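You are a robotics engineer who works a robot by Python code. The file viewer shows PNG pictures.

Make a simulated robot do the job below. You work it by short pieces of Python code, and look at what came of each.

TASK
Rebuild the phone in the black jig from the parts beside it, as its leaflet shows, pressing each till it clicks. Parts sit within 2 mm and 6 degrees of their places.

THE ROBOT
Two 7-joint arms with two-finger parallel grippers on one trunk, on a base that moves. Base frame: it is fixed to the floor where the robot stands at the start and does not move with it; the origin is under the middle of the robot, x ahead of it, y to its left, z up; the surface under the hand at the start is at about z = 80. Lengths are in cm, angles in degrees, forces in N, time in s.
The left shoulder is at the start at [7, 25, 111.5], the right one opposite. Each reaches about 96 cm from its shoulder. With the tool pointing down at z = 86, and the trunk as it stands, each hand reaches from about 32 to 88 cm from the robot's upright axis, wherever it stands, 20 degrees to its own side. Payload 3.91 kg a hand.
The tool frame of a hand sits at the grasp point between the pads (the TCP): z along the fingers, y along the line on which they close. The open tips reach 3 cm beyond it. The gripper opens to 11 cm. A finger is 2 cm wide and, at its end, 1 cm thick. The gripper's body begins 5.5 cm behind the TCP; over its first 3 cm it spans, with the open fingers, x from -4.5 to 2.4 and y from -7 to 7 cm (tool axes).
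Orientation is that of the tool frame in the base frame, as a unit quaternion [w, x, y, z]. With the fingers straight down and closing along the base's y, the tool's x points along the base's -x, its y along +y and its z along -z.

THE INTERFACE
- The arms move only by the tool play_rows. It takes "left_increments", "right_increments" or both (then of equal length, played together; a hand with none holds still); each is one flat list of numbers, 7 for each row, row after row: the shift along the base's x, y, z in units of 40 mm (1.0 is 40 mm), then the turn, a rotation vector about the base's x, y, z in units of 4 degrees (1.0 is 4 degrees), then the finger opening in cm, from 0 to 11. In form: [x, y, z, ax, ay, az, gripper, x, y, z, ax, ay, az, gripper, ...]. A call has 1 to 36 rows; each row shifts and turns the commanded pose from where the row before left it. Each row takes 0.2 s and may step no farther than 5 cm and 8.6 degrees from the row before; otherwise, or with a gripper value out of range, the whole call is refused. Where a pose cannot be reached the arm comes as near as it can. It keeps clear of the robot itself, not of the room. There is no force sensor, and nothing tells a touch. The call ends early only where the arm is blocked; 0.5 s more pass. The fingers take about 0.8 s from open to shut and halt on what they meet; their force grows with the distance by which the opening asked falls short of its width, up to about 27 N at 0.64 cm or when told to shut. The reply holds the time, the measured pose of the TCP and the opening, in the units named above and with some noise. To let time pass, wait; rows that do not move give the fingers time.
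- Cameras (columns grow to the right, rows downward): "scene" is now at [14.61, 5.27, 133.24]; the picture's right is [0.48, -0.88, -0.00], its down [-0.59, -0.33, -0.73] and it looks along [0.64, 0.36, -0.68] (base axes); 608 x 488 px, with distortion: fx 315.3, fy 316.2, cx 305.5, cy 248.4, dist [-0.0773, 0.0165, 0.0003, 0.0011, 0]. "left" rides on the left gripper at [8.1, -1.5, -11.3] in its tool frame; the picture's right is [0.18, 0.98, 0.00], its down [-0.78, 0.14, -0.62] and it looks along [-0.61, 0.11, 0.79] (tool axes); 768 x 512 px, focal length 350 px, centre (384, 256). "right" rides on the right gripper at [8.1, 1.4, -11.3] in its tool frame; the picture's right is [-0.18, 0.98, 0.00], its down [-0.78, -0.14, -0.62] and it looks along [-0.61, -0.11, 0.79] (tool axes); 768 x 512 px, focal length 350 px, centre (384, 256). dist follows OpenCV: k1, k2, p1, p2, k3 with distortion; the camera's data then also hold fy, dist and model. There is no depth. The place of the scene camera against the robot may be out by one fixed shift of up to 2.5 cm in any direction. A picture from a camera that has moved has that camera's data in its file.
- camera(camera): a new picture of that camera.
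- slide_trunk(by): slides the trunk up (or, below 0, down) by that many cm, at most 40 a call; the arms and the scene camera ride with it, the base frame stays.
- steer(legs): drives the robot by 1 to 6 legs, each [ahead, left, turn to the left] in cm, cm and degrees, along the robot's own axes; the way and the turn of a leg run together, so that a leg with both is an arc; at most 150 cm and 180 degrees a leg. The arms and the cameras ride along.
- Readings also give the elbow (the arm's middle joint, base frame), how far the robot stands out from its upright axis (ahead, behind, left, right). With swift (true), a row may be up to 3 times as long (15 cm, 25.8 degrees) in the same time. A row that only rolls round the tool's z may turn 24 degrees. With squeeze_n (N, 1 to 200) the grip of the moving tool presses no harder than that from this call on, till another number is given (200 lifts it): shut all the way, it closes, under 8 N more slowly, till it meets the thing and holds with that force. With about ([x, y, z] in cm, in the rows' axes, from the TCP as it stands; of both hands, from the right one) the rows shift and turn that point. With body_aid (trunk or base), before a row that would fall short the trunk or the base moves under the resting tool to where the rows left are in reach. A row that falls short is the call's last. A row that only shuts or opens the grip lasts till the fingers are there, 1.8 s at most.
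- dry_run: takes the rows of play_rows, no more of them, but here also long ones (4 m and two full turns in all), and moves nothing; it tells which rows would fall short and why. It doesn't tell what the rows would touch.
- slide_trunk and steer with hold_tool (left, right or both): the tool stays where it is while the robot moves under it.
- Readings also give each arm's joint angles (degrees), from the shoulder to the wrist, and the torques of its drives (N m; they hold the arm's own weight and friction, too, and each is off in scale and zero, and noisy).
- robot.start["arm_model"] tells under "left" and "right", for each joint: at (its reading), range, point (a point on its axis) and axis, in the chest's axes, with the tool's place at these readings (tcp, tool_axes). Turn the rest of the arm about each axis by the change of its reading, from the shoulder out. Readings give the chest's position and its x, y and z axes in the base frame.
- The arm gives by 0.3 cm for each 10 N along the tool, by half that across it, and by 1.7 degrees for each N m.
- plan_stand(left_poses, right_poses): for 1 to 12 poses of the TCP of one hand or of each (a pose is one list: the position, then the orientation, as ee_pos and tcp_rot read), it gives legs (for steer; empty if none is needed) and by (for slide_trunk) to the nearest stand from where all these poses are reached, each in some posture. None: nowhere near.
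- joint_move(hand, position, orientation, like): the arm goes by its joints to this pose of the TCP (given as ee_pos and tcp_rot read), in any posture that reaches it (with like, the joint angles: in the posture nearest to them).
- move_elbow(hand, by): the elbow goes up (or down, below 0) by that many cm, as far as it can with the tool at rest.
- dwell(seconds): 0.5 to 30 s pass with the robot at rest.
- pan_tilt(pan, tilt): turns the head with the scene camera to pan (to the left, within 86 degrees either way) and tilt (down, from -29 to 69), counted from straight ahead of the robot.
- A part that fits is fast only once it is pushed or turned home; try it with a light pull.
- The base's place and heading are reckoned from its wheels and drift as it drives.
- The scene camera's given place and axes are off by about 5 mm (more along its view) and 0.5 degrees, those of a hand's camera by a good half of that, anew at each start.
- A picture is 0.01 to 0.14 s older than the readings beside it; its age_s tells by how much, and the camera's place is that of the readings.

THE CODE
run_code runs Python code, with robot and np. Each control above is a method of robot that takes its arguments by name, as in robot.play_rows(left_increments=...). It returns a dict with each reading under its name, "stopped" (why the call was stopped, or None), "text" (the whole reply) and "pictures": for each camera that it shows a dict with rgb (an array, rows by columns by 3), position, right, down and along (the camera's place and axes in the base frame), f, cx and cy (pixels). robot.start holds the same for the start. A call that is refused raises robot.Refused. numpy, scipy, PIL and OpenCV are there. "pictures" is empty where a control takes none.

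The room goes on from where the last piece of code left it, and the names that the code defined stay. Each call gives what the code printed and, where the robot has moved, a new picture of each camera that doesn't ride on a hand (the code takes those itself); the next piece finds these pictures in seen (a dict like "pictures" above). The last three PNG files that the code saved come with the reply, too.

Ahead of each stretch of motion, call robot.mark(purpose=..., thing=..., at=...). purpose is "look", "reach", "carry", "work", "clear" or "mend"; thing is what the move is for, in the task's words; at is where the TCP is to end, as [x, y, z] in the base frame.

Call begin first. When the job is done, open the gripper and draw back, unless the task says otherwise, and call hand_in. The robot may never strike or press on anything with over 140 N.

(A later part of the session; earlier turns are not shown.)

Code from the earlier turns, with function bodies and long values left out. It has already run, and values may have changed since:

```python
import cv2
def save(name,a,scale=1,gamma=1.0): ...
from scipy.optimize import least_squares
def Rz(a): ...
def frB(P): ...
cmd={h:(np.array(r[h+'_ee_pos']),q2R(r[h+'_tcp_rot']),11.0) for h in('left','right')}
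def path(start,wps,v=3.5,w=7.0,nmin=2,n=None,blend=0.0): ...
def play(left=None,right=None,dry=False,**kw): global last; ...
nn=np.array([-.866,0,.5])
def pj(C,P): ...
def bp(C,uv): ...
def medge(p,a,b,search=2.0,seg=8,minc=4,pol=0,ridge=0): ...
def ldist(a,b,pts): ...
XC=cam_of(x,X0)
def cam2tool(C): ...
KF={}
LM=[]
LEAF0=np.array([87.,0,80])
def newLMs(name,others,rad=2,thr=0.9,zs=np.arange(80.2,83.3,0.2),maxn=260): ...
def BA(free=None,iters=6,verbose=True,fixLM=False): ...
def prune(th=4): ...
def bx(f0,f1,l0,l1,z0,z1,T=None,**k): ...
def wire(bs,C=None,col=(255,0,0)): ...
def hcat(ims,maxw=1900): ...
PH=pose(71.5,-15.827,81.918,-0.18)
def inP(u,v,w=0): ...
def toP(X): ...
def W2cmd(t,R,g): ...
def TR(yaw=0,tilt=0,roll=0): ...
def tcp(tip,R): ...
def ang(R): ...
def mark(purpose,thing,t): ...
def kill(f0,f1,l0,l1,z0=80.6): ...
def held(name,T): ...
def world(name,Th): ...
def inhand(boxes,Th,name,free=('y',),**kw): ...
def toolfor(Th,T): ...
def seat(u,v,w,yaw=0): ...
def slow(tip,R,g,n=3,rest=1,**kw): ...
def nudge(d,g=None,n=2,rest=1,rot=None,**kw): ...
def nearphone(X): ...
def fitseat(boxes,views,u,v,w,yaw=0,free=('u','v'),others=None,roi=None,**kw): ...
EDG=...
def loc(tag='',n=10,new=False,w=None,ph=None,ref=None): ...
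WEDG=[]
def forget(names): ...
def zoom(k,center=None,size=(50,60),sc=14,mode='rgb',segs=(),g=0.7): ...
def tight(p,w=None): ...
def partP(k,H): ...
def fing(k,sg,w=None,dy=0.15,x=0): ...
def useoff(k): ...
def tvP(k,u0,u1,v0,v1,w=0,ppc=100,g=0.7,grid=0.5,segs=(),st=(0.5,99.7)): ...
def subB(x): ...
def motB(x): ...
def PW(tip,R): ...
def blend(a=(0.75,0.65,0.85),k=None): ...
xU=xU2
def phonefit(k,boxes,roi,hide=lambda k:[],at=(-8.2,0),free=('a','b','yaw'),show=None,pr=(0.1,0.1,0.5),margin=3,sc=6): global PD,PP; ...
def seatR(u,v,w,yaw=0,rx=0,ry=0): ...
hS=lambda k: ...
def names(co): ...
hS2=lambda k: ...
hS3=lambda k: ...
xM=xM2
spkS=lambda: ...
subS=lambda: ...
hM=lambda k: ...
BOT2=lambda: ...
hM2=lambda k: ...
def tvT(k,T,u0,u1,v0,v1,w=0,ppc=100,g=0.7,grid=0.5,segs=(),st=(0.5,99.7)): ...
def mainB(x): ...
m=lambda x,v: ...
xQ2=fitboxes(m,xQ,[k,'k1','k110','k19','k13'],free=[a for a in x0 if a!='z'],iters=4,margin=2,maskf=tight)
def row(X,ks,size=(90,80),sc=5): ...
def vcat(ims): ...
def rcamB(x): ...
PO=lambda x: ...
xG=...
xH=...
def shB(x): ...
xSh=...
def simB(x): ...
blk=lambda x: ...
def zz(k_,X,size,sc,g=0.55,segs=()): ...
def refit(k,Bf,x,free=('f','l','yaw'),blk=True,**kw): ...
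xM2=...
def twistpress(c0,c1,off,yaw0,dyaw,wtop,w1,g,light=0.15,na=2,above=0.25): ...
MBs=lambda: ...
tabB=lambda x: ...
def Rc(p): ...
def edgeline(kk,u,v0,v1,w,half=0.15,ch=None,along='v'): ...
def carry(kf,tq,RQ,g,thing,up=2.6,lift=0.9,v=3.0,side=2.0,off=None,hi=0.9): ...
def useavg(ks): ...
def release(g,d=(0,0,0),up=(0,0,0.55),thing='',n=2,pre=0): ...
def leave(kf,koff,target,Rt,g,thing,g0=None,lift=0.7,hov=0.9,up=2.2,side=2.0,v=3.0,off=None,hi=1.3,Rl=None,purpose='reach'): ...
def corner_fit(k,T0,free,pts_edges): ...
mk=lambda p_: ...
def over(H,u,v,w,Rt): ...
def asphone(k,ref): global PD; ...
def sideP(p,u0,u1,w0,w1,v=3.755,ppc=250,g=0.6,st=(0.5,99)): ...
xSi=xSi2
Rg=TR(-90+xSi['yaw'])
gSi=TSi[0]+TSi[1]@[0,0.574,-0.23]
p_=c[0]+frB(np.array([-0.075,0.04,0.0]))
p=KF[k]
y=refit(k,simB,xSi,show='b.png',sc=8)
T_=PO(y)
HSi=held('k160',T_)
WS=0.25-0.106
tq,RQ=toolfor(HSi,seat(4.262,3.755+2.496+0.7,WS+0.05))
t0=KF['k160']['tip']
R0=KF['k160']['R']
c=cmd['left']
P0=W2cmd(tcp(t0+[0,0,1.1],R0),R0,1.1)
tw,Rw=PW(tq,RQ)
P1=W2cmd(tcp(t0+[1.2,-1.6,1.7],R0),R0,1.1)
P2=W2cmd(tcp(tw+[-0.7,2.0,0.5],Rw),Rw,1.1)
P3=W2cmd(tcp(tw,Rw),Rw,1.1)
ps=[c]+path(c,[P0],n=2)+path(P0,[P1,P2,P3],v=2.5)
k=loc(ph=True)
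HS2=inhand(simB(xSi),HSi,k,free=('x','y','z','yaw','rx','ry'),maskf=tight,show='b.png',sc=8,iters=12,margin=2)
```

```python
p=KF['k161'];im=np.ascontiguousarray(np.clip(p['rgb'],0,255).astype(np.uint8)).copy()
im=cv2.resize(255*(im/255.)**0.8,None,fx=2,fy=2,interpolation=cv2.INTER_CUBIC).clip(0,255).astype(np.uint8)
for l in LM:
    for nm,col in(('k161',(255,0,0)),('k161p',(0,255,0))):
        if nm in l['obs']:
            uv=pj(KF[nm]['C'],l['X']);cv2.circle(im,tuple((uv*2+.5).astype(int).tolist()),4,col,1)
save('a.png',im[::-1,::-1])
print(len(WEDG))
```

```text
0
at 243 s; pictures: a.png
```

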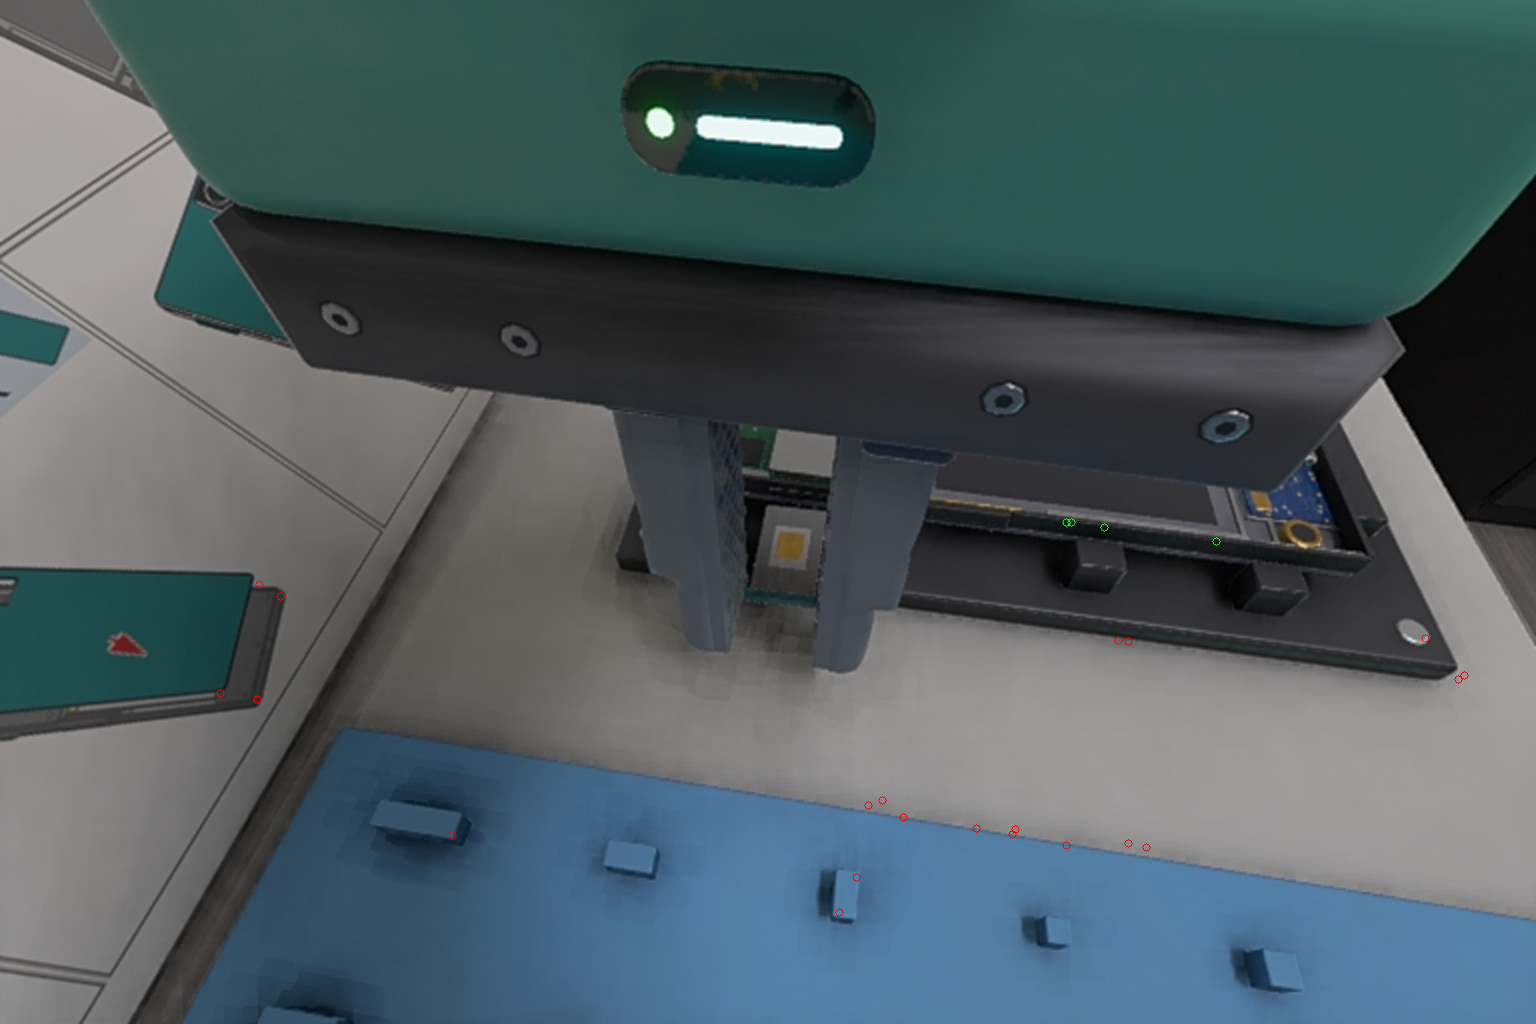

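```python
def shiftin(ka,kb,Xt,half=(13,17)):
    """image shift of a held part's patch (tool-frame point Xt) between two pictures"""
    uv=pj(XC,np.array(Xt,float));u0,v0=np.round(uv).astype(int)
    A,B_=[cv2.GaussianBlur((KF[k_]['rgb'].astype(np.float32)@np.array([1,0,-1],np.float32))/ (KF[k_]['rgb'].astype(np.float32).mean(2)+10),(0,0),0.7)[v0-half[1]:v0+half[1],u0-half[0]:u0+half[0]] for k_ in(ka,kb)]
    w=np.eye(2,3,dtype=np.float32);cc,w=cv2.findTransformECC(A,B_,w,cv2.MOTION_TRANSLATION,(3,100,1e-6),None,1)
    return round(cc,3),w[:,2].round(3)
Xc=HSi[0]+HSi[1]@[0,-1.35,0.17]
print(shiftin('k160','k161',Xc,(10,11)),pj(XC,Xc+[0,0,0.05])-pj(XC,Xc))
def tipof(k): 
    t,R=cam2tool(KF[k]['C']);return (t+R@[0,0,3.]).round(3),ang(R).round(2)
print(tipof('k161'))
def grow2(name,sel,maxn=150,thr=0.92,zs=None):
    p=KF[name];n0=len(LM);dt=p['dt'];pm=np.zeros((512,768),np.uint8);uv=pj(p['C'],np.array([inP(a,b,c_) for a in(-9.5,7) for b in(-4,4) for c_ in(-.2,.6)]))
    cv2.fillConvexPoly(pm,cv2.convexHull(np.clip(uv,-3000,3000).astype(np.int32)),1);p['dt']=dt*(1-pm)
    newLMs(name,sel,rad=2,thr=thr,zs=np.arange(80.0,83.1,0.15) if zs is None else zs,maxn=maxn);p['dt']=dt
    for l in LM[n0:]: l['ph']=False
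    BA([name],verbose=False,iters=4);LM[n0:]=[l for l in LM[n0:] if not nearphone(l['X'])];prune(2.5);print('new',len(LM)-n0)
```

```text
(0.999, array([ 0.044, -0.071], dtype=float32)) [ 0.02926774 -0.60038288]
(array([75.917, -8.519, 81.944]), array([-9.174e+01,  3.000e-02, -3.600e-01]))
at 243 s; pictures: none, as the robot has not moved
```

```python
def px2(xp,yp): return np.array([(1535-xp)/2-0.25,(1023-yp)/2-0.25])
def onplane(k,xy,z=None):
    C=KF[k]['C'];d=bp(C,px2(*xy))[0];c=C[1]
    return c+d*((z-c[2])/d[2] if z is not None else ((LEAF0-c)@nn/(d@nn)))
GOOD=[n for n,p in KF.items() if not p.get('ph') and sum(n in l['obs'] for l in LM)>(120 if p['idx']<KF['k130']['idx'] else 40)]
print(len(GOOD))
def fitline(a,b,views,ridge=0,search=2.0):
    A_=np.array([a,b],float);d=A_[1]-A_[0];d/=np.linalg.norm(d);e1=np.cross(d,[0.01,0.02,1]);e1/=np.linalg.norm(e1);e2=np.cross(d,e1)
    for it in range(3):
        M=[]
        for v in views:
            p=KF[v];Y=(A_-p['C'][1])@p['C'][0][2]
            if Y.min()<4 or np.linalg.norm(A_.mean(0)-p['C'][1])>32: continue
            uv=pj(p['C'],A_);q,_=medge(p,*uv,search=search if it==0 else 1.0,minc=3,seg=10,ridge=ridge)
            q=np.array([x for x in q if p['dt'][int(x[1]),int(x[0])]>4])
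            if len(q)>=2: M.append((p['C'],q))
        if len(M)<3: return None
        g=lambda x:A_+np.outer(x[:2],e1)+np.outer(x[2:],e2)
        s=least_squares(lambda x:np.concatenate([ldist(*pj(C,g(x)),q)/0.2/np.sqrt(max(1,len(q)/6)) for C,q in M]+[x/0.3]),np.zeros(4),loss='soft_l1');A_=g(s.x)
    r=np.concatenate([ldist(*pj(C,A_),q) for C,q in M]);sd=np.sqrt(np.diag(np.linalg.inv(s.jac.T@s.jac)))
    print(A_.round(3).tolist(),'views',len(M),'res %.2f'%np.median(np.abs(r)),'sd',sd.round(3));return A_
cand=[((360,731),(930,822),80.39),((930,822),(1525,917),80.39),((340,737),(190,1012),80.39),((1392,535),(1450,650),80.7),((910,610),(1430,677),80.2),((910,597),(1440,663),80.7)]
LW=[fitline(onplane('k161',a,z),onplane('k161',b,z),GOOD) for a,b,z in cand]
cand2=[((10,568),(245,574)),((10,712),(215,694)),((250,580),(226,688)),((170,215),(157,293)),((165,306),(280,338))]
LW+=[fitline(onplane('k161',a),onplane('k161',b),GOOD) for a,b in cand2]
```

```text
106
[[84.988, -5.213, 80.279], [72.139, -5.192, 80.325]] views 71 res 0.15 sd [0.002 0.002 0.003 0.002]
[[72.139, -5.187, 80.316], [60.479, -5.165, 80.371]] views 92 res 0.13 sd [0.003 0.002 0.004 0.003]
[[85.48, -4.932, 80.3], [85.481, 0.195, 80.319]] views 14 res 0.07 sd [0.022 0.028 0.014 0.023]
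[[59.49, -14.456, 81.631], [59.708, -10.958, 80.138]] views 22 res 0.33 sd [0.014 0.014 0.055 0.059]
[[72.661, -10.303, 80.489], [59.991, -10.381, 80.131]] views 72 res 0.22 sd [0.002 0.002 0.004 0.007]
[[72.747, -10.358, 80.647], [60.071, -10.473, 80.992]] views 86 res 0.16 sd [0.001 0.002 0.003 0.004]
[[89.232, -3.59, 83.827], [87.716, -5.017, 81.465]] views 6 res 0.38 sd [0.041 0.057 0.03  0.034]
[[87.813, -7.646, 82.235], [87.369, -5.336, 81.528]] views 3 res 0.06 sd [0.261 0.262 0.125 0.126]
at 243 s; pictures: none, as the robot has not moved
```

```python
C161=KF['k161']['C']
for sel in(['k151','k152','k157','k155'],['k91','k4','k53','M1'],['k130','k158','k160','k140']):
    grow2('k161',sel);print(tipof('k161'),sum('k161' in l['obs'] for l in LM))
MBf=dict(xQ2,**{a:xM2[a] for a in('g0','g1','gv0','gv1','c0','c1','cv0','cv1','k0','k1','kv0','kv1','d0','d1','dv0','dv1','e0','e1','ev0','ev1')})
MBf.update(H=0.08,gh=0.405-0.165,kh=0.449-0.165,ah=0.233-0.165,dh=0.241-0.165,jv0=-3.2,jv1=-2.52)
MBT=seat(1.40,0.03,0.085)
def sideboxes():
    T=PH
    o=[bx(-9.283,6.47,-3.625,3.625,-.1,0,T),bx(-9.41,6.6,-3.755,3.755,-0.2,-0.001,T),bx(-6.27,.786,-2.78,2.78,0,.004,T),bx(1.223,1.325,-3.16,3.16,0,.12,T),bx(-6.92,-6.82,-3.16,3.16,0,.12,T),
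       bx(5.04,6.6,3.625,3.755,0,.57,T),bx(-9.41,3.48,3.625,3.755,0,.57,T),bx(3.48,5.04,3.625,3.755,0.35,.57,T),bx(3.48,5.04,3.625,3.755,0,.16,T),bx(2.872,3.437,3.33,3.625,0,.46,T),bx(5.136,6.47,3.33,3.625,0,.46,T),bx(-9.41,-9.283,-3.755,3.755,0,.57,T),bx(-6.82,-2.0,3.18,3.625,0,.22,T)]
    o=[dict(b,g=30+i) for i,b in enumerate(o)]
    return o+mainB(MBf)(MBT)+[dict(b,g=50+b['g']) for b in subB(xU)(seat(-8.163,0.905,0.098,1.2))]+[dict(b,g=55+b['g']) for b in motB(xM)(seat(-8.15,2.98,0))]
print(EDG.keys(),EDG)
save('a.png',zoom('k161',center=inP(-1.5,3,0.2),size=(350,110),sc=5,g=0.55,segs=wire(sideboxes(),KF['k161p']['C'])) if False else zoom('k161p',center=inP(-2.5,3,0.2),size=(350,110),sc=5,g=0.55,segs=wire(sideboxes(),KF['k161p']['C'])))
```

```text
new 21
(array([75.883, -8.513, 81.99 ]), array([-91.68,  -0.21,  -0.23])) 37
new 11
(array([75.903, -8.515, 81.979]), array([-9.172e+01, -2.000e-02, -2.900e-01])) 48
new 17
(array([75.908, -8.518, 81.966]), array([-91.73,   0.11,  -0.34])) 65
dict_keys(['dark']) {'dark': [((-6.2, 2.782, 0), (0.65, 2.782, 0)), ((-6.2, -2.78, 0), (0.65, -2.78, 0)), ((0.785, 2.65, 0), (0.785, -0.45, 0)), ((0.785, -1.7, 0), (0.785, -2.65, 0)), ((-6.364, -2.65, 0), (-6.364, 2.65, 0)), ((-3.25, -0.589, 0), (0.65, -0.589, 0)), ((-3.25, -1.593, 0), (0.65, -1.593, 0)), ((-3.398, -0.7, 0), (-3.398, -1.48, 0))]}
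at 243 s; pictures: a.png
```

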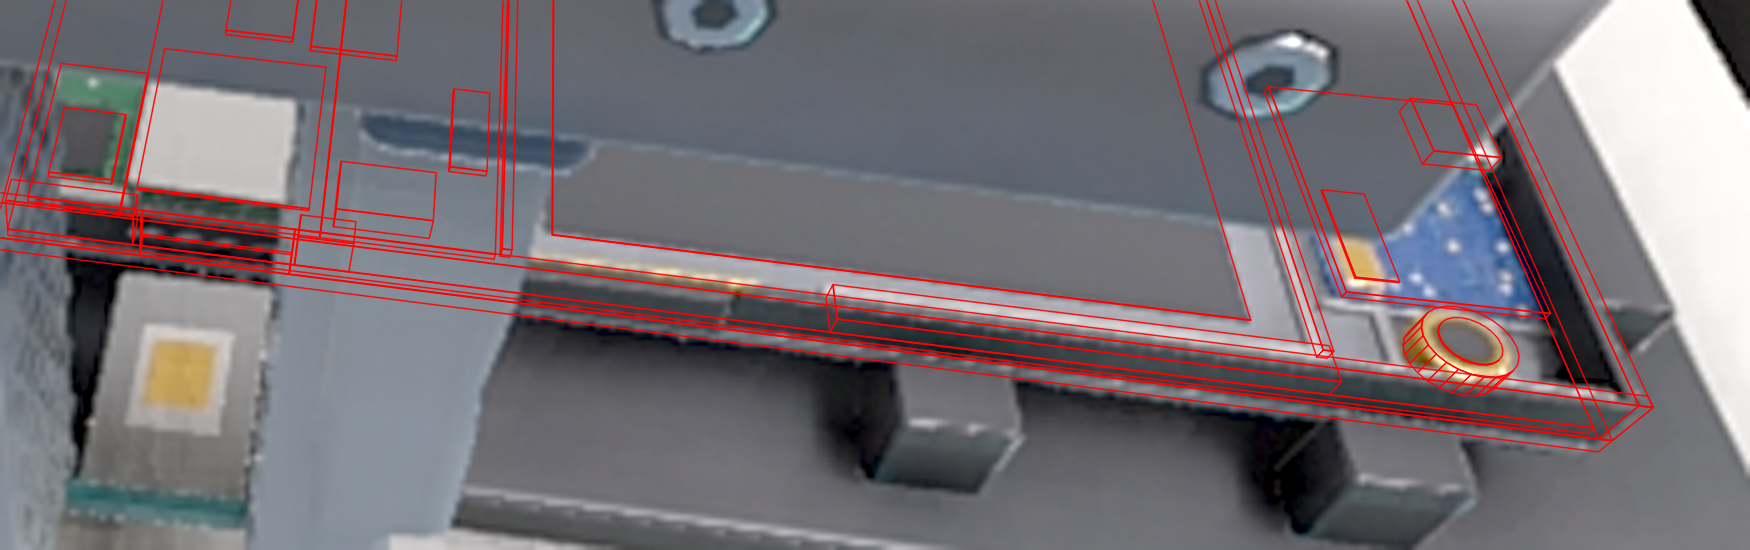

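```python
def sideboxes():
    T=PH
    o=[bx(-9.283,6.47,-3.625,3.625,-.1,0,T),bx(-9.41,6.6,-3.755,3.755,-0.2,-0.001,T),bx(-6.364,.786,-2.78,2.782,0,.004,T),bx(1.223,1.325,-3.16,3.16,0,.12,T),bx(-6.92,-6.82,-3.16,3.16,0,.12,T),
       bx(5.04,6.6,3.625,3.755,0,.57,T),bx(-9.41,3.48,3.625,3.755,0,.57,T),bx(3.48,5.04,3.625,3.755,0.35,.57,T),bx(3.48,5.04,3.625,3.755,0,.16,T),bx(2.872,3.437,3.33,3.625,0,.46,T),bx(5.136,6.47,3.33,3.625,0,.46,T),bx(-9.41,-9.283,-3.755,3.755,0,.57,T),bx(-6.82,-2.0,3.18,3.625,0,.22,T)]
    o=[dict(b,g=30+i) for i,b in enumerate(o)]
    return o+mainB(MBf)(MBT)+[dict(b,g=50+b['g']) for b in subB(xU)(seat(-8.163,0.905,0.098,1.2))]+[dict(b,g=55+b['g']) for b in motB(xM)(seat(-8.15,2.98,0))]
ROIS=[bx(3.3,6.2,1.0,3.7,0.2,0.5,PH),bx(-6.7,0.9,1.0,3.1,0,0.01,PH),bx(-9.1,-7.1,-0.6,3.4,0.1,0.3,PH)]
hideS=lambda k_:simB(xSi)(world(k_,HSi))
for fr_ in(('a','b','yaw'),('a','b','yaw','c')):
    PP=dict(du=0,dv=-0.1,yaw=-0.5)
    kp=phonefit('k161',sideboxes(),ROIS,hide=hideS,at=(4.3,3),free=fr_,show='a.png',pr=(0.2,0.2,1.0),margin=1,sc=5)
    print(partP(kp,HSi))
```

```text
rms {'k161': 9.6} a=0.046(0.001) b=0.029(0.001) yaw=-0.481(0.010)
   phonefit {'du': 0.047, 'dv': -0.072, 'yaw': -0.481} tip in P [4.276 7.431 0.048] [-91.24   0.11  -0.34]
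(array([4.263, 6.945, 0.327]), array([-0.04,  0.03,  0.02]))
rms {'k161': 9.6} a=0.050(0.001) b=0.036(0.002) yaw=-0.485(0.010) c=0.009(0.002)
   phonefit {'du': 0.051, 'dv': -0.065, 'yaw': -0.485} tip in P [4.272 7.423 0.039] [-91.24   0.11  -0.34]
(array([4.259, 6.938, 0.317]), array([-0.04,  0.03,  0.02]))
at 243 s; pictures: a.png
```

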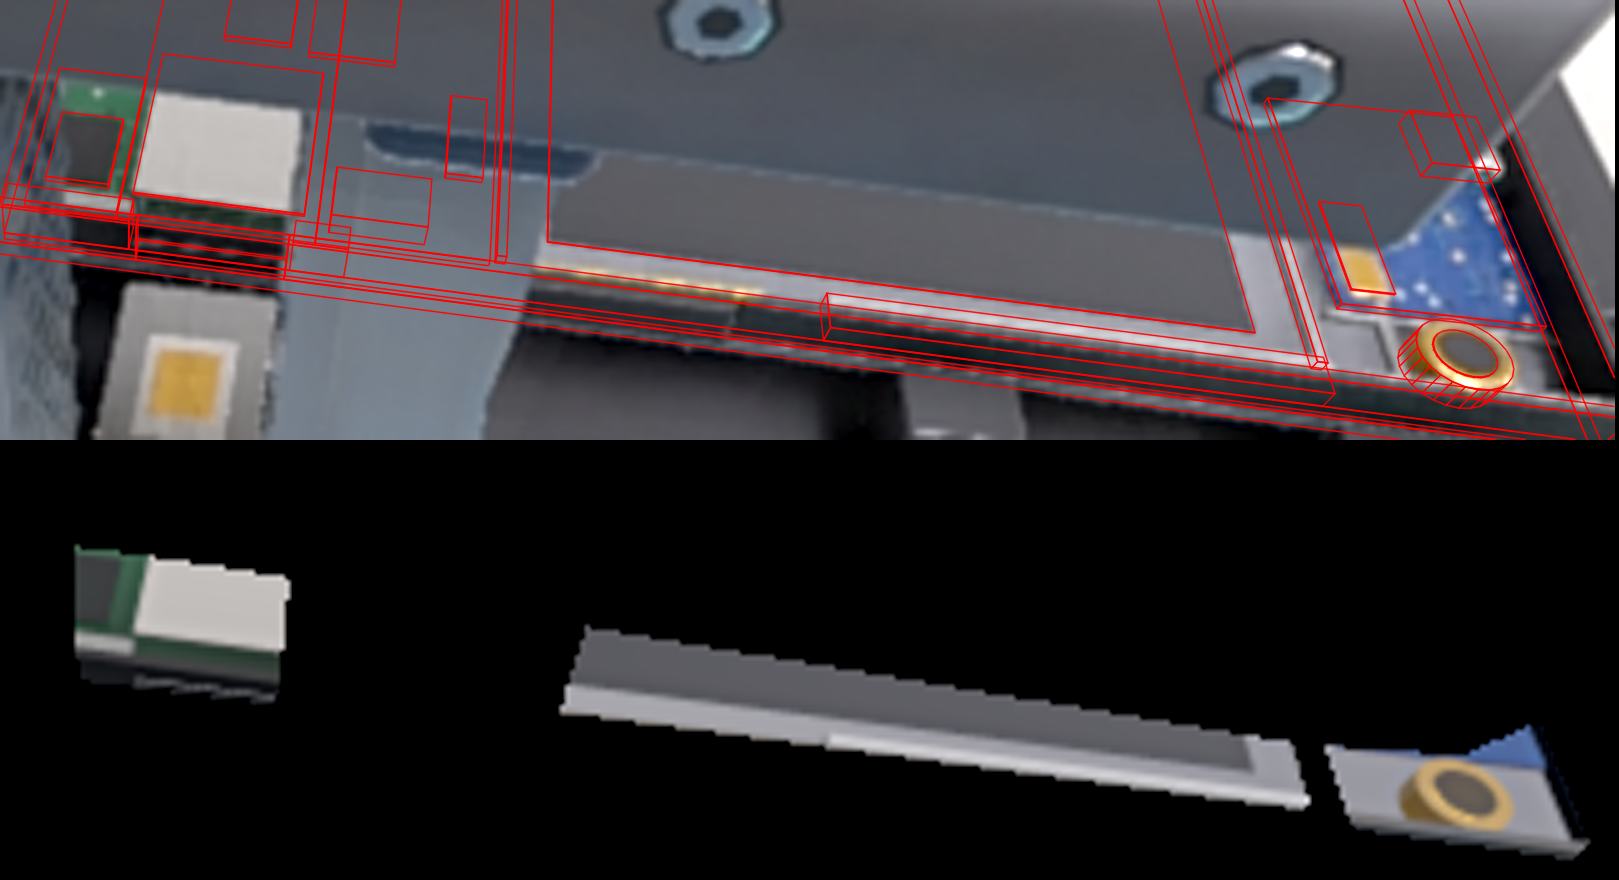

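```python
CF=np.array([0.7475,-2.496,0.106]);CN=np.array([-0.7475,-2.496,0.106])
def trayat(u,v,w,yaw,pt=CF,H=None):
    R=PH[1]@Rz(yaw);return toolfor(HSi if H is None else H,(inP(u,v,w)-R@pt,R))
def locS(ref=None,show=None,H=None):
    H=HSi if H is None else H
    k=loc(ph=False,ref=ref);forget([k+'p']);KF.pop(k+'p',None)
    kp=phonefit(k,sideboxes(),ROIS,hide=lambda k_:simB(xSi)(world(k_,H)),at=(4.3,3),free=('a','b','yaw','c'),show=show,pr=(0.2,0.2,1.0),margin=1,sc=5)
    T=world(kp,H);print('   tray far corner',toP(T[0]+T[1]@CF).round(3),'near corner',toP(T[0]+T[1]@CN).round(3),'origin',*partP(kp,H),'card shift',shiftin('k160',k,Xc,(10,11)))
    return kp
tq,RQ=trayat(4.91,3.95,0.255+0.07,-3.5)
mark('carry','SIM tray',tcp(*PW(*trayat(5.01,1.75,0.255,0))))
blend();slow(tq,RQ,1.1,n=3,rest=1)
k=locS(ref='k161')
save('a.png',zoom(k,center=inP(4.3,4.2,0.2),size=(80,80),sc=12,g=0.5))
```

```text
k162 t 244.0 n 54 chi 0.88 tip [76.02  -8.979 81.897] ypr [-95.06   0.    -0.6 ] true-cmd [ 0.314 -0.475  0.333] vs prior [ 0.   -0.08  0.01] w 1.71 F [-0.2  0.2  1.3]
rms {'k162': 9.0} a=0.010(0.001) b=0.004(0.002) yaw=-0.518(0.010) c=0.015(0.002)
   phonefit {'du': 0.059, 'dv': -0.058, 'yaw': -0.518} tip in P [ 4.377  6.96  -0.035] [-94.55   0.    -0.6 ]
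   tray far corner [4.939 3.939 0.339] near corner [3.447 4.027 0.346] origin [4.338 6.475 0.243] [-3.34  0.29  0.14] card shift (0.999, array([ 0.04 , -0.053], dtype=float32))
at 244 s; pictures: scene, a.png
```

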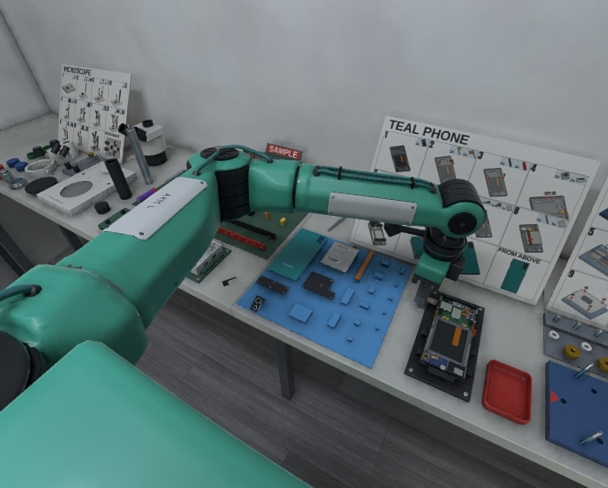

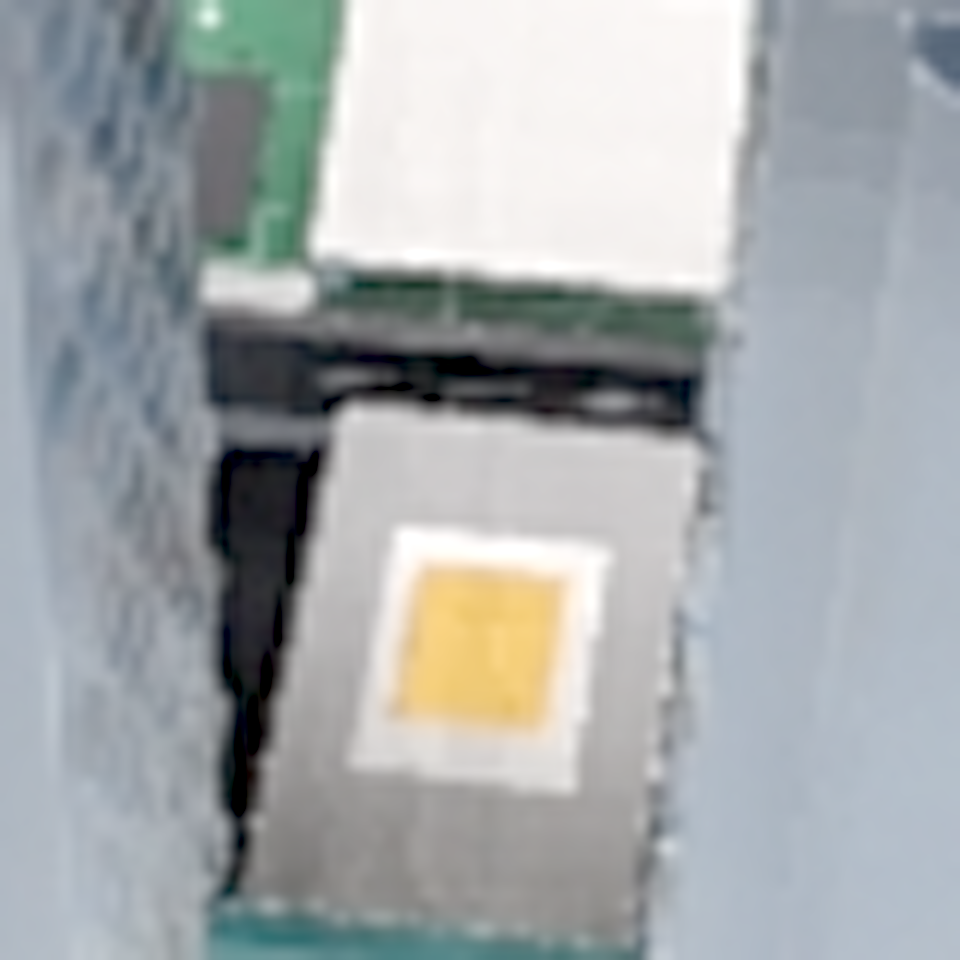

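```python
nudge([0.0,-0.31,-0.10],n=3,rest=1)
k=locS(ref='k162')
save('a.png',zoom(k,center=inP(4.3,4.2,0.2),size=(80,80),sc=12,g=0.5))
```

```text
k163 t 244.9 n 53 chi 1.05 tip [76.055 -9.273 81.78 ] ypr [-9.505e+01  5.000e-02 -5.600e-01] true-cmd [ 0.347 -0.457  0.315] vs prior [-0.1  -0.05  0.01] w 1.71 F [-0.2  0.1  0.1]
rms {'k163': 9.7} a=-0.001(0.001) b=-0.006(0.002) yaw=-0.544(0.010) c=0.012(0.002)
   phonefit {'du': 0.056, 'dv': -0.061, 'yaw': -0.544} tip in P [ 4.415  6.672 -0.151] [-9.451e+01  5.000e-02 -5.600e-01]
   tray far corner [4.979 3.652 0.227] near corner [3.486 3.738 0.233] origin [4.376 6.187 0.128] [-3.31  0.25  0.09] card shift (0.999, array([ 0.059, -0.071], dtype=float32))
at 245 s; pictures: scene, a.png
```

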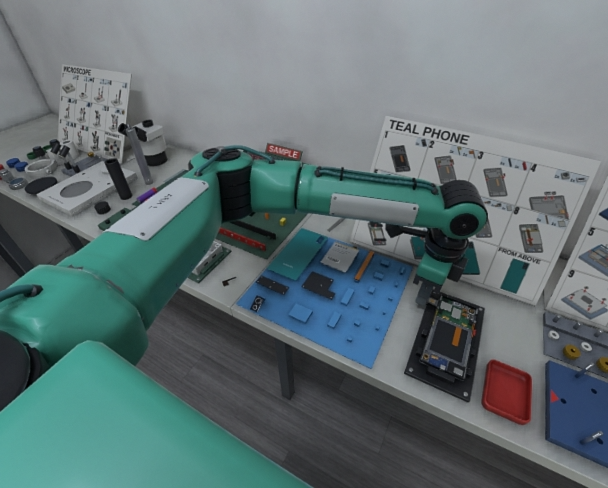

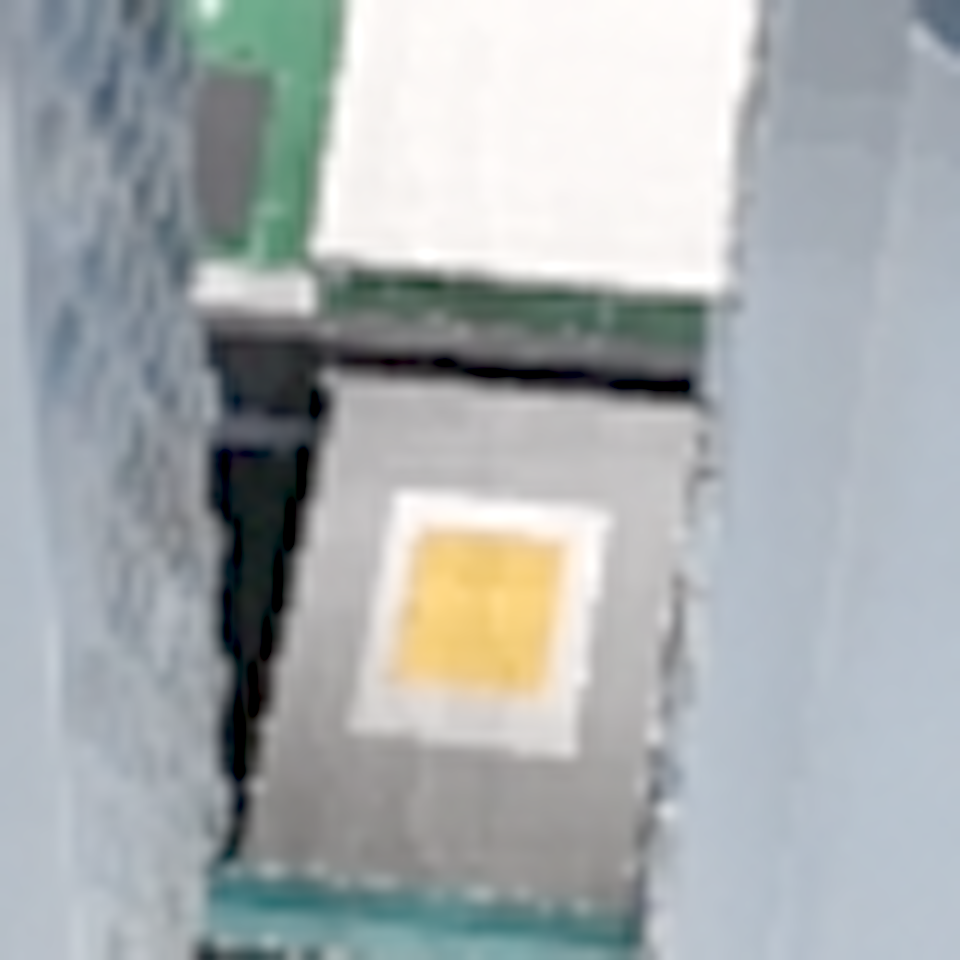

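```python
blend(a=(0.85,0.85,0.9))
ta,Ra_=trayat(5.01,3.5,0.25,-0.8);tb,Rb_=trayat(5.01,2.95,0.255,0)
Pa=W2cmd(tcp(ta,Ra_),Ra_,1.1);Pb=W2cmd(tcp(tb,Rb_),Rb_,1.1)
play(path(cmd['left'],[Pa],n=2)+path(Pa,[Pb],n=3)+[Pb])
k=locS(ref='k162')
save('a.png',zoom(k,center=inP(4.3,3.8,0.2),size=(80,80),sc=12,g=0.5))
```

```text
k164 t 246.2 n 61 chi 1.03 tip [75.891 -9.945 81.716] ypr [-9.213e+01 -4.000e-02  4.000e-02] true-cmd [ 0.289 -0.398  0.219] vs prior [ 0.05 -0.08 -0.02] w 1.71 F [-0.6  1.2  0.5]
rms {'k164': 9.7} a=-0.003(0.001) b=-0.016(0.002) yaw=-0.616(0.009) c=0.003(0.001)
   phonefit {'du': 0.049, 'dv': -0.072, 'yaw': -0.616} tip in P [ 4.259  6.014 -0.205] [-9.152e+01 -4.000e-02  4.000e-02]
   tray far corner [4.976 3.027 0.175] near corner [3.481 3.036 0.166] origin [4.243 5.528 0.072] [-0.31 -0.35  0.17] card shift (0.996, array([-0.018,  0.427], dtype=float32))
at 246 s; pictures: scene, a.png
```

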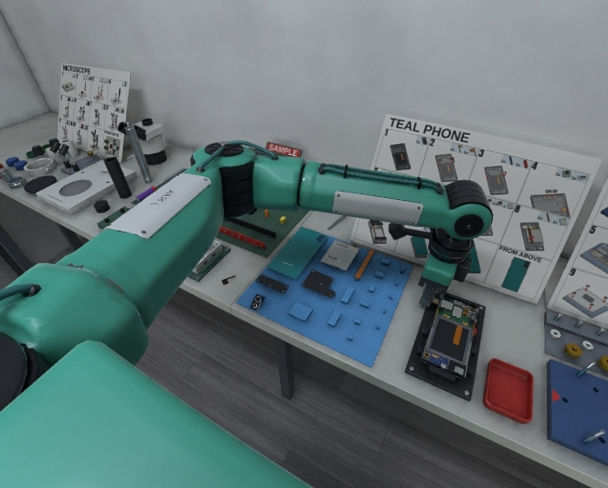

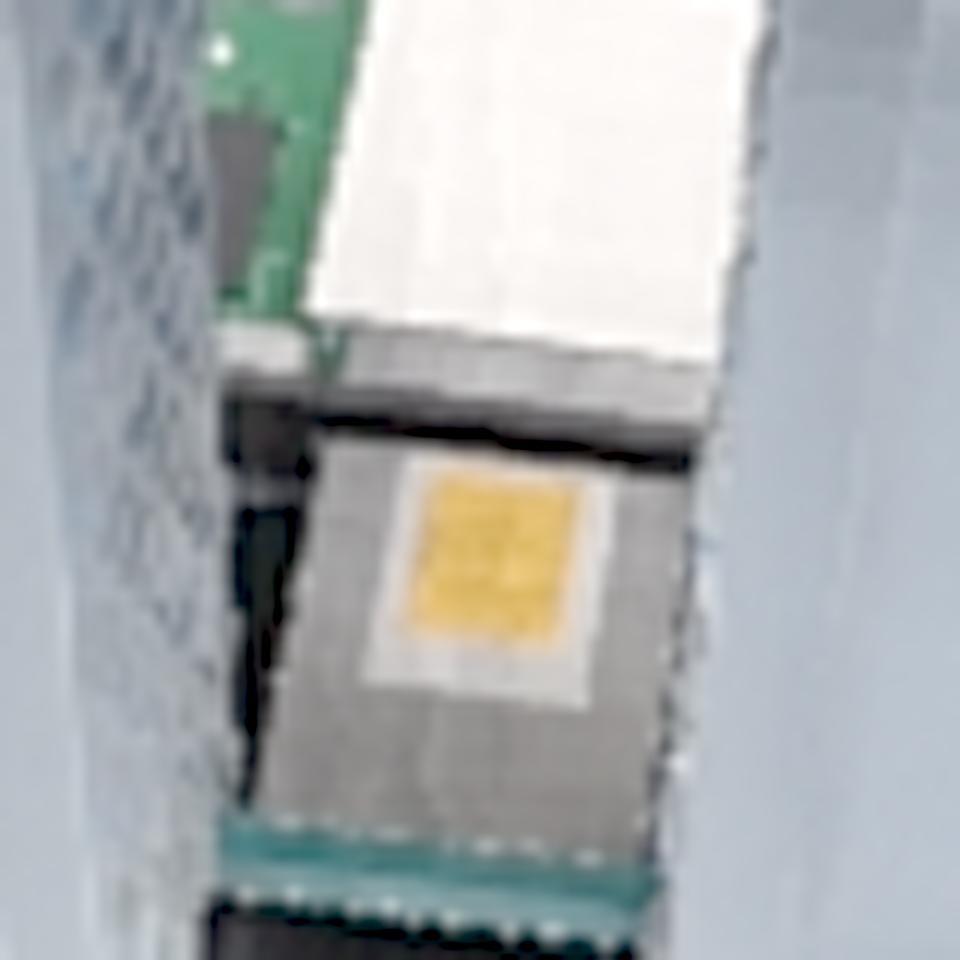

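```python
blend(a=(0.8,0.8,0.8))
ta,Ra_=trayat(5.01,2.8,0.25,0);tb,Rb_=trayat(5.01,1.92,0.255,0)
Pa=W2cmd(tcp(ta,Ra_),Ra_,1.1);Pb=W2cmd(tcp(tb,Rb_),Rb_,1.1)
play(path(cmd['left'],[Pa],n=1)+path(Pa,[Pb],n=4)+[Pb])
k=loc(ph=False,ref='k162');forget([k+'p']);KF.pop(k+'p',None)
k=phonefit(k,sideboxes(),ROIS,hide=lambda k_:simB(xSi)(world(k_,HSi)),at=(4.3,3),free=('a','b','yaw','c'),pr=(0.2,0.2,1.0),margin=1)
print(partP(k,HSi))
save('a.png',zoom(k,center=inP(4.3,3.5,0.2),size=(90,90),sc=11,g=0.5))
```

```text
k165 t 247.5 n 52 chi 1.42 tip [ 75.939 -11.028  81.784] ypr [-91.62   0.72  -0.21] true-cmd [ 0.307 -0.349  0.208] vs prior [ 0.02 -0.01  0.  ] w 1.71 F [-1.1  4.4 -0.1]
rms {'k165': 11.0} a=-0.005(0.001) b=-0.006(0.002) yaw=-0.662(0.010) c=0.019(0.001)
   phonefit {'du': 0.042, 'dv': -0.074, 'yaw': -0.662} tip in P [ 4.325  4.938 -0.152] [-90.96   0.72  -0.21]
(array([4.314, 4.455, 0.131]), array([ 0.25, -0.08, -0.59]))
at 248 s; pictures: scene, a.png
```

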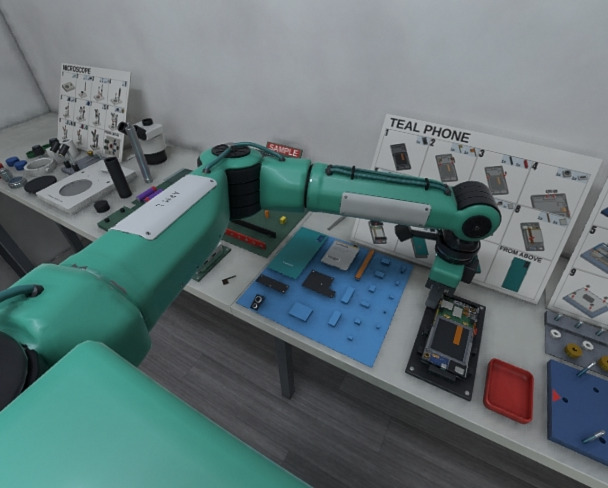

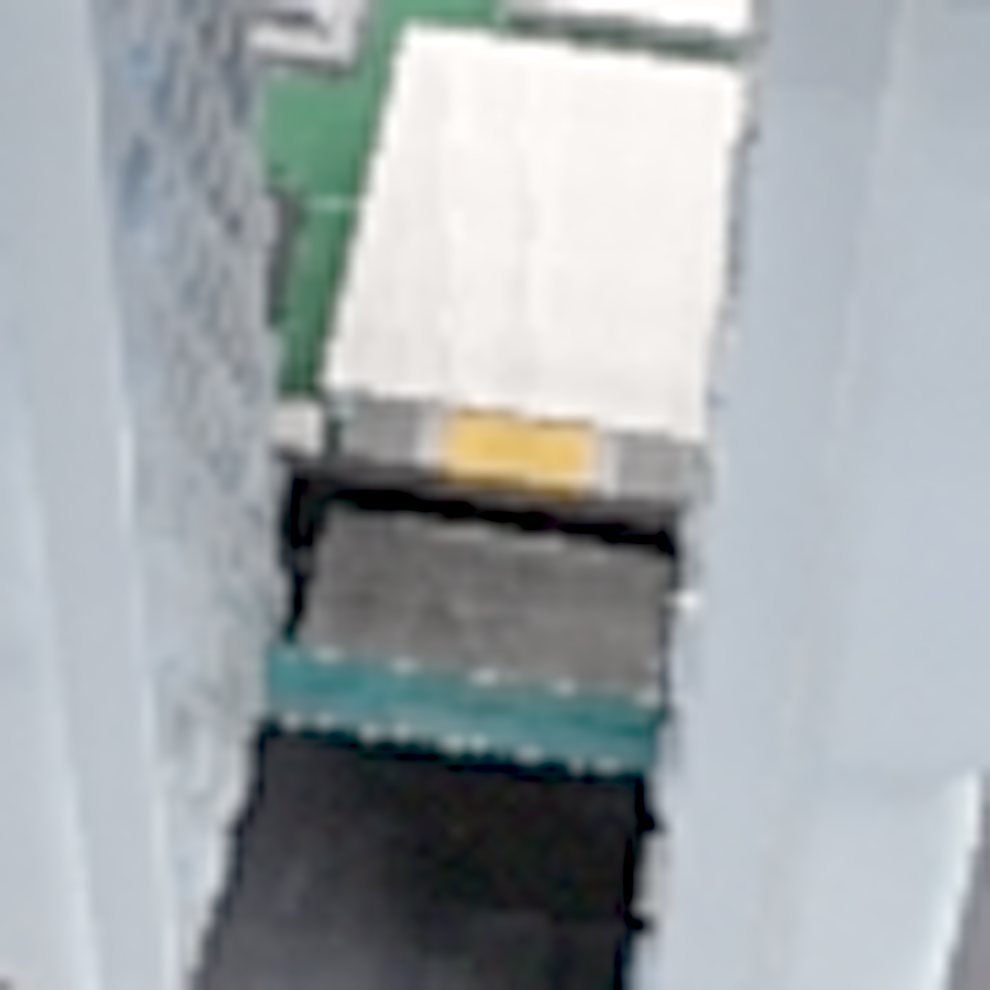

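```python
t0=KF['k165']['tip'];R0=KF['k165']['R'];useoff('k164');c=cmd['left']
Pa=(c[0],c[1],2.5);Pb=(c[0]+frB(np.array([0,0.25,1.3])),c[1],3.0)
Rn_=PH[1]@TR(0);tn=inP(4.26,0.09,0.0);tw,Rw=PW(tn,Rn_)
mark('work','SIM tray',tcp(tw,Rw))
useavg(['k124','k125','k127','k129'])
Rm=TR(-45);Pc=W2cmd(tcp(tw+[0,2.5,1.9],Rm),Rm,6.5);Pd=W2cmd(tcp(tw+[0,0,1.1],Rw),Rw,9.7)
ps=[Pa,Pa]+path(Pa,[Pb],n=2)+path(Pb,[Pc,Pd],w=7.5)
play(ps+[ps[-1]],squeeze_n=200)
k=loc(ph=True)
xs=fitseat(shB(xSh),[k],3.56,0,0.18,0,free=('u','v','w','yaw'),others=[],maskf=tight,iters=10,margin=2)
xs=fitseat(rcamB(xG),[k],5.37,-2.53,0.02,-4,free=('u','v','w','yaw'),others=[],maskf=tight,iters=10,margin=1)
xs=fitseat(rcamB(xH),[k],3.94,-2.52,0.01,0,free=('u','v','w','yaw'),others=[],maskf=tight,iters=10,margin=1)
save('a.png',KF[k]['rgb'][::-1,::-1][190:420,230:560],4,0.7)
```

```text
k166 t 252.5 n 390 chi 1.22 tip [ 75.878 -15.887  82.894] ypr [-0.6  -0.11  0.04] true-cmd [ 0.333 -0.485  0.15 ] vs prior [ 0.    0.08 -0.03] w 9.75 F 
   phone: n 212 50 chi 0.99 tip in P [4.374 0.09  0.985] ypr [0.24 0.01 0.07] | frame shift [ 0.001 -0.072  0.   ] rot [-0.03  0.13 -0.85] rise at tip -0.009
rms {'k166p': 8.3} u=3.554(0.004) v=-0.002(0.001) w=0.219(0.006) yaw=-0.022(0.035)
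rms {'k166p': 10.6} u=5.322(0.008) v=-2.525(0.002) w=0.070(0.013) yaw=-4.748(0.218)
rms {'k166p': 9.3} u=3.913(0.006) v=-2.525(0.002) w=0.051(0.011) yaw=-2.010(0.199)
at 253 s; pictures: scene, a.png
```

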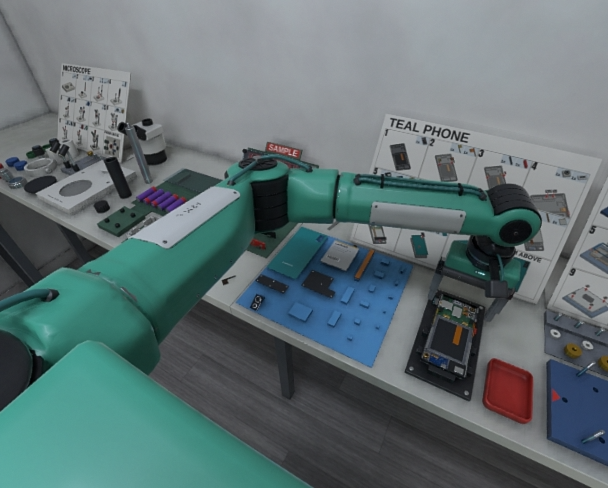

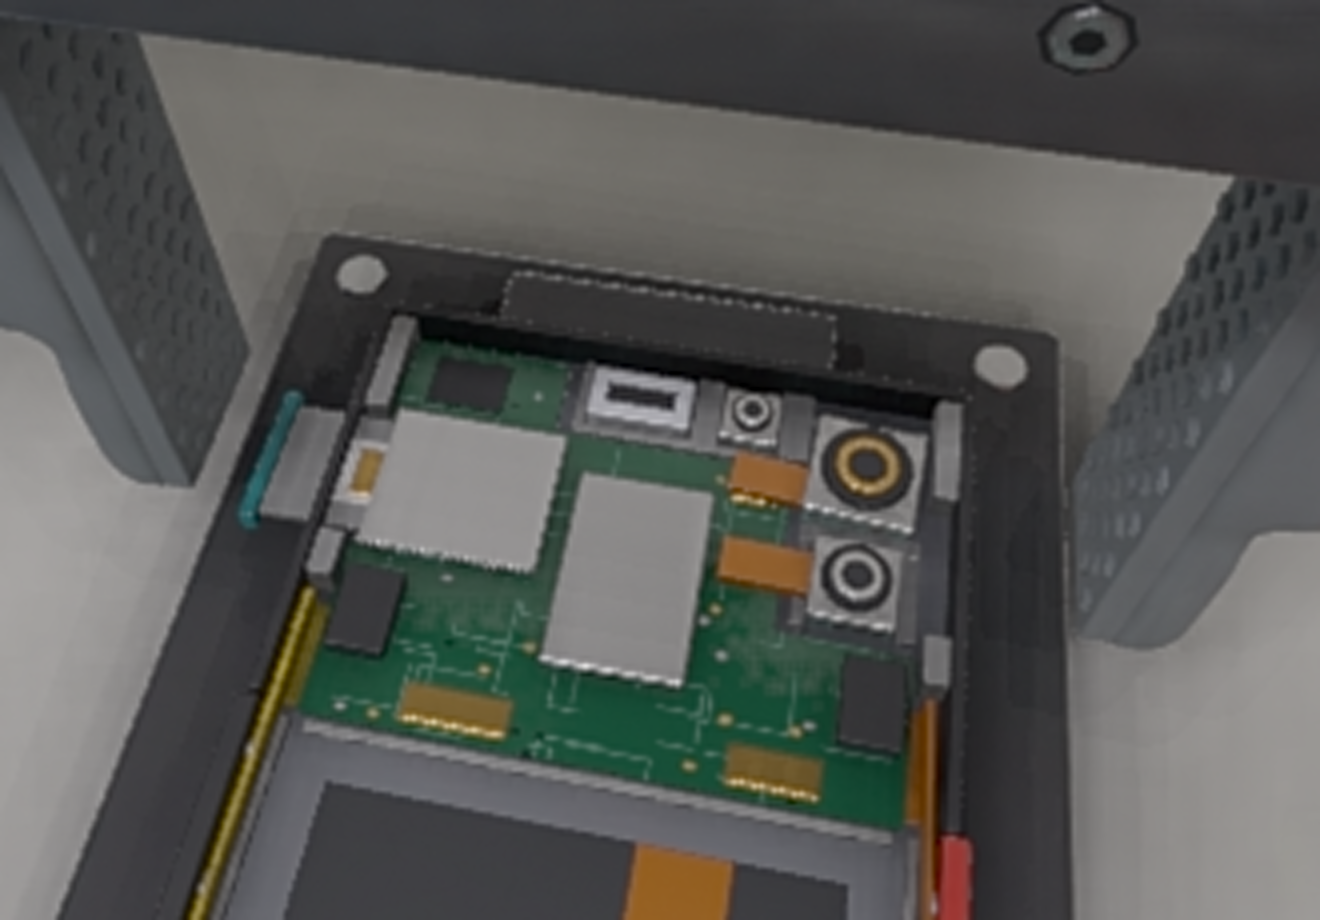

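```python
blend();P0=W2cmd(tcp(tn,Rn_),Rn_,9.7)
play(path(cmd['left'],[P0],n=3)+[P0,(P0[0],P0[1],7.0)],squeeze_n=16)
k=loc(ph=True,ref='k166');print(fing(k,1,dy=0),fing(k,-1,dy=0))
save('a.png',KF[k]['rgb'][::-1,::-1][190:420,230:560],4,0.7)
save('b.png',hcat([tvP(kk,2.8,5.8,2.4,5,0.35,250) for kk in('k166p',k)]))
```

```text
k167 t 258.5 n 318 chi 1.22 tip [ 75.771 -15.788  81.932] ypr [-1.   -0.19  0.09] true-cmd [ 0.315 -0.381  0.18 ] vs prior [-0.03 -0.01 -0.02] w 7.71 F [ 0.1 -0.2  0.3]
   phone: n 178 54 chi 1.00 tip in P [4.247 0.099 0.025] ypr [-0.56 -0.03  0.02] | frame shift [ 0.023 -0.015  0.001] rot [ 0.08  0.15 -0.44] rise at tip -0.011
[4.273 3.954 0.026] [ 4.221 -3.756  0.024]
at 265 s; pictures: scene, a.png, b.png
```

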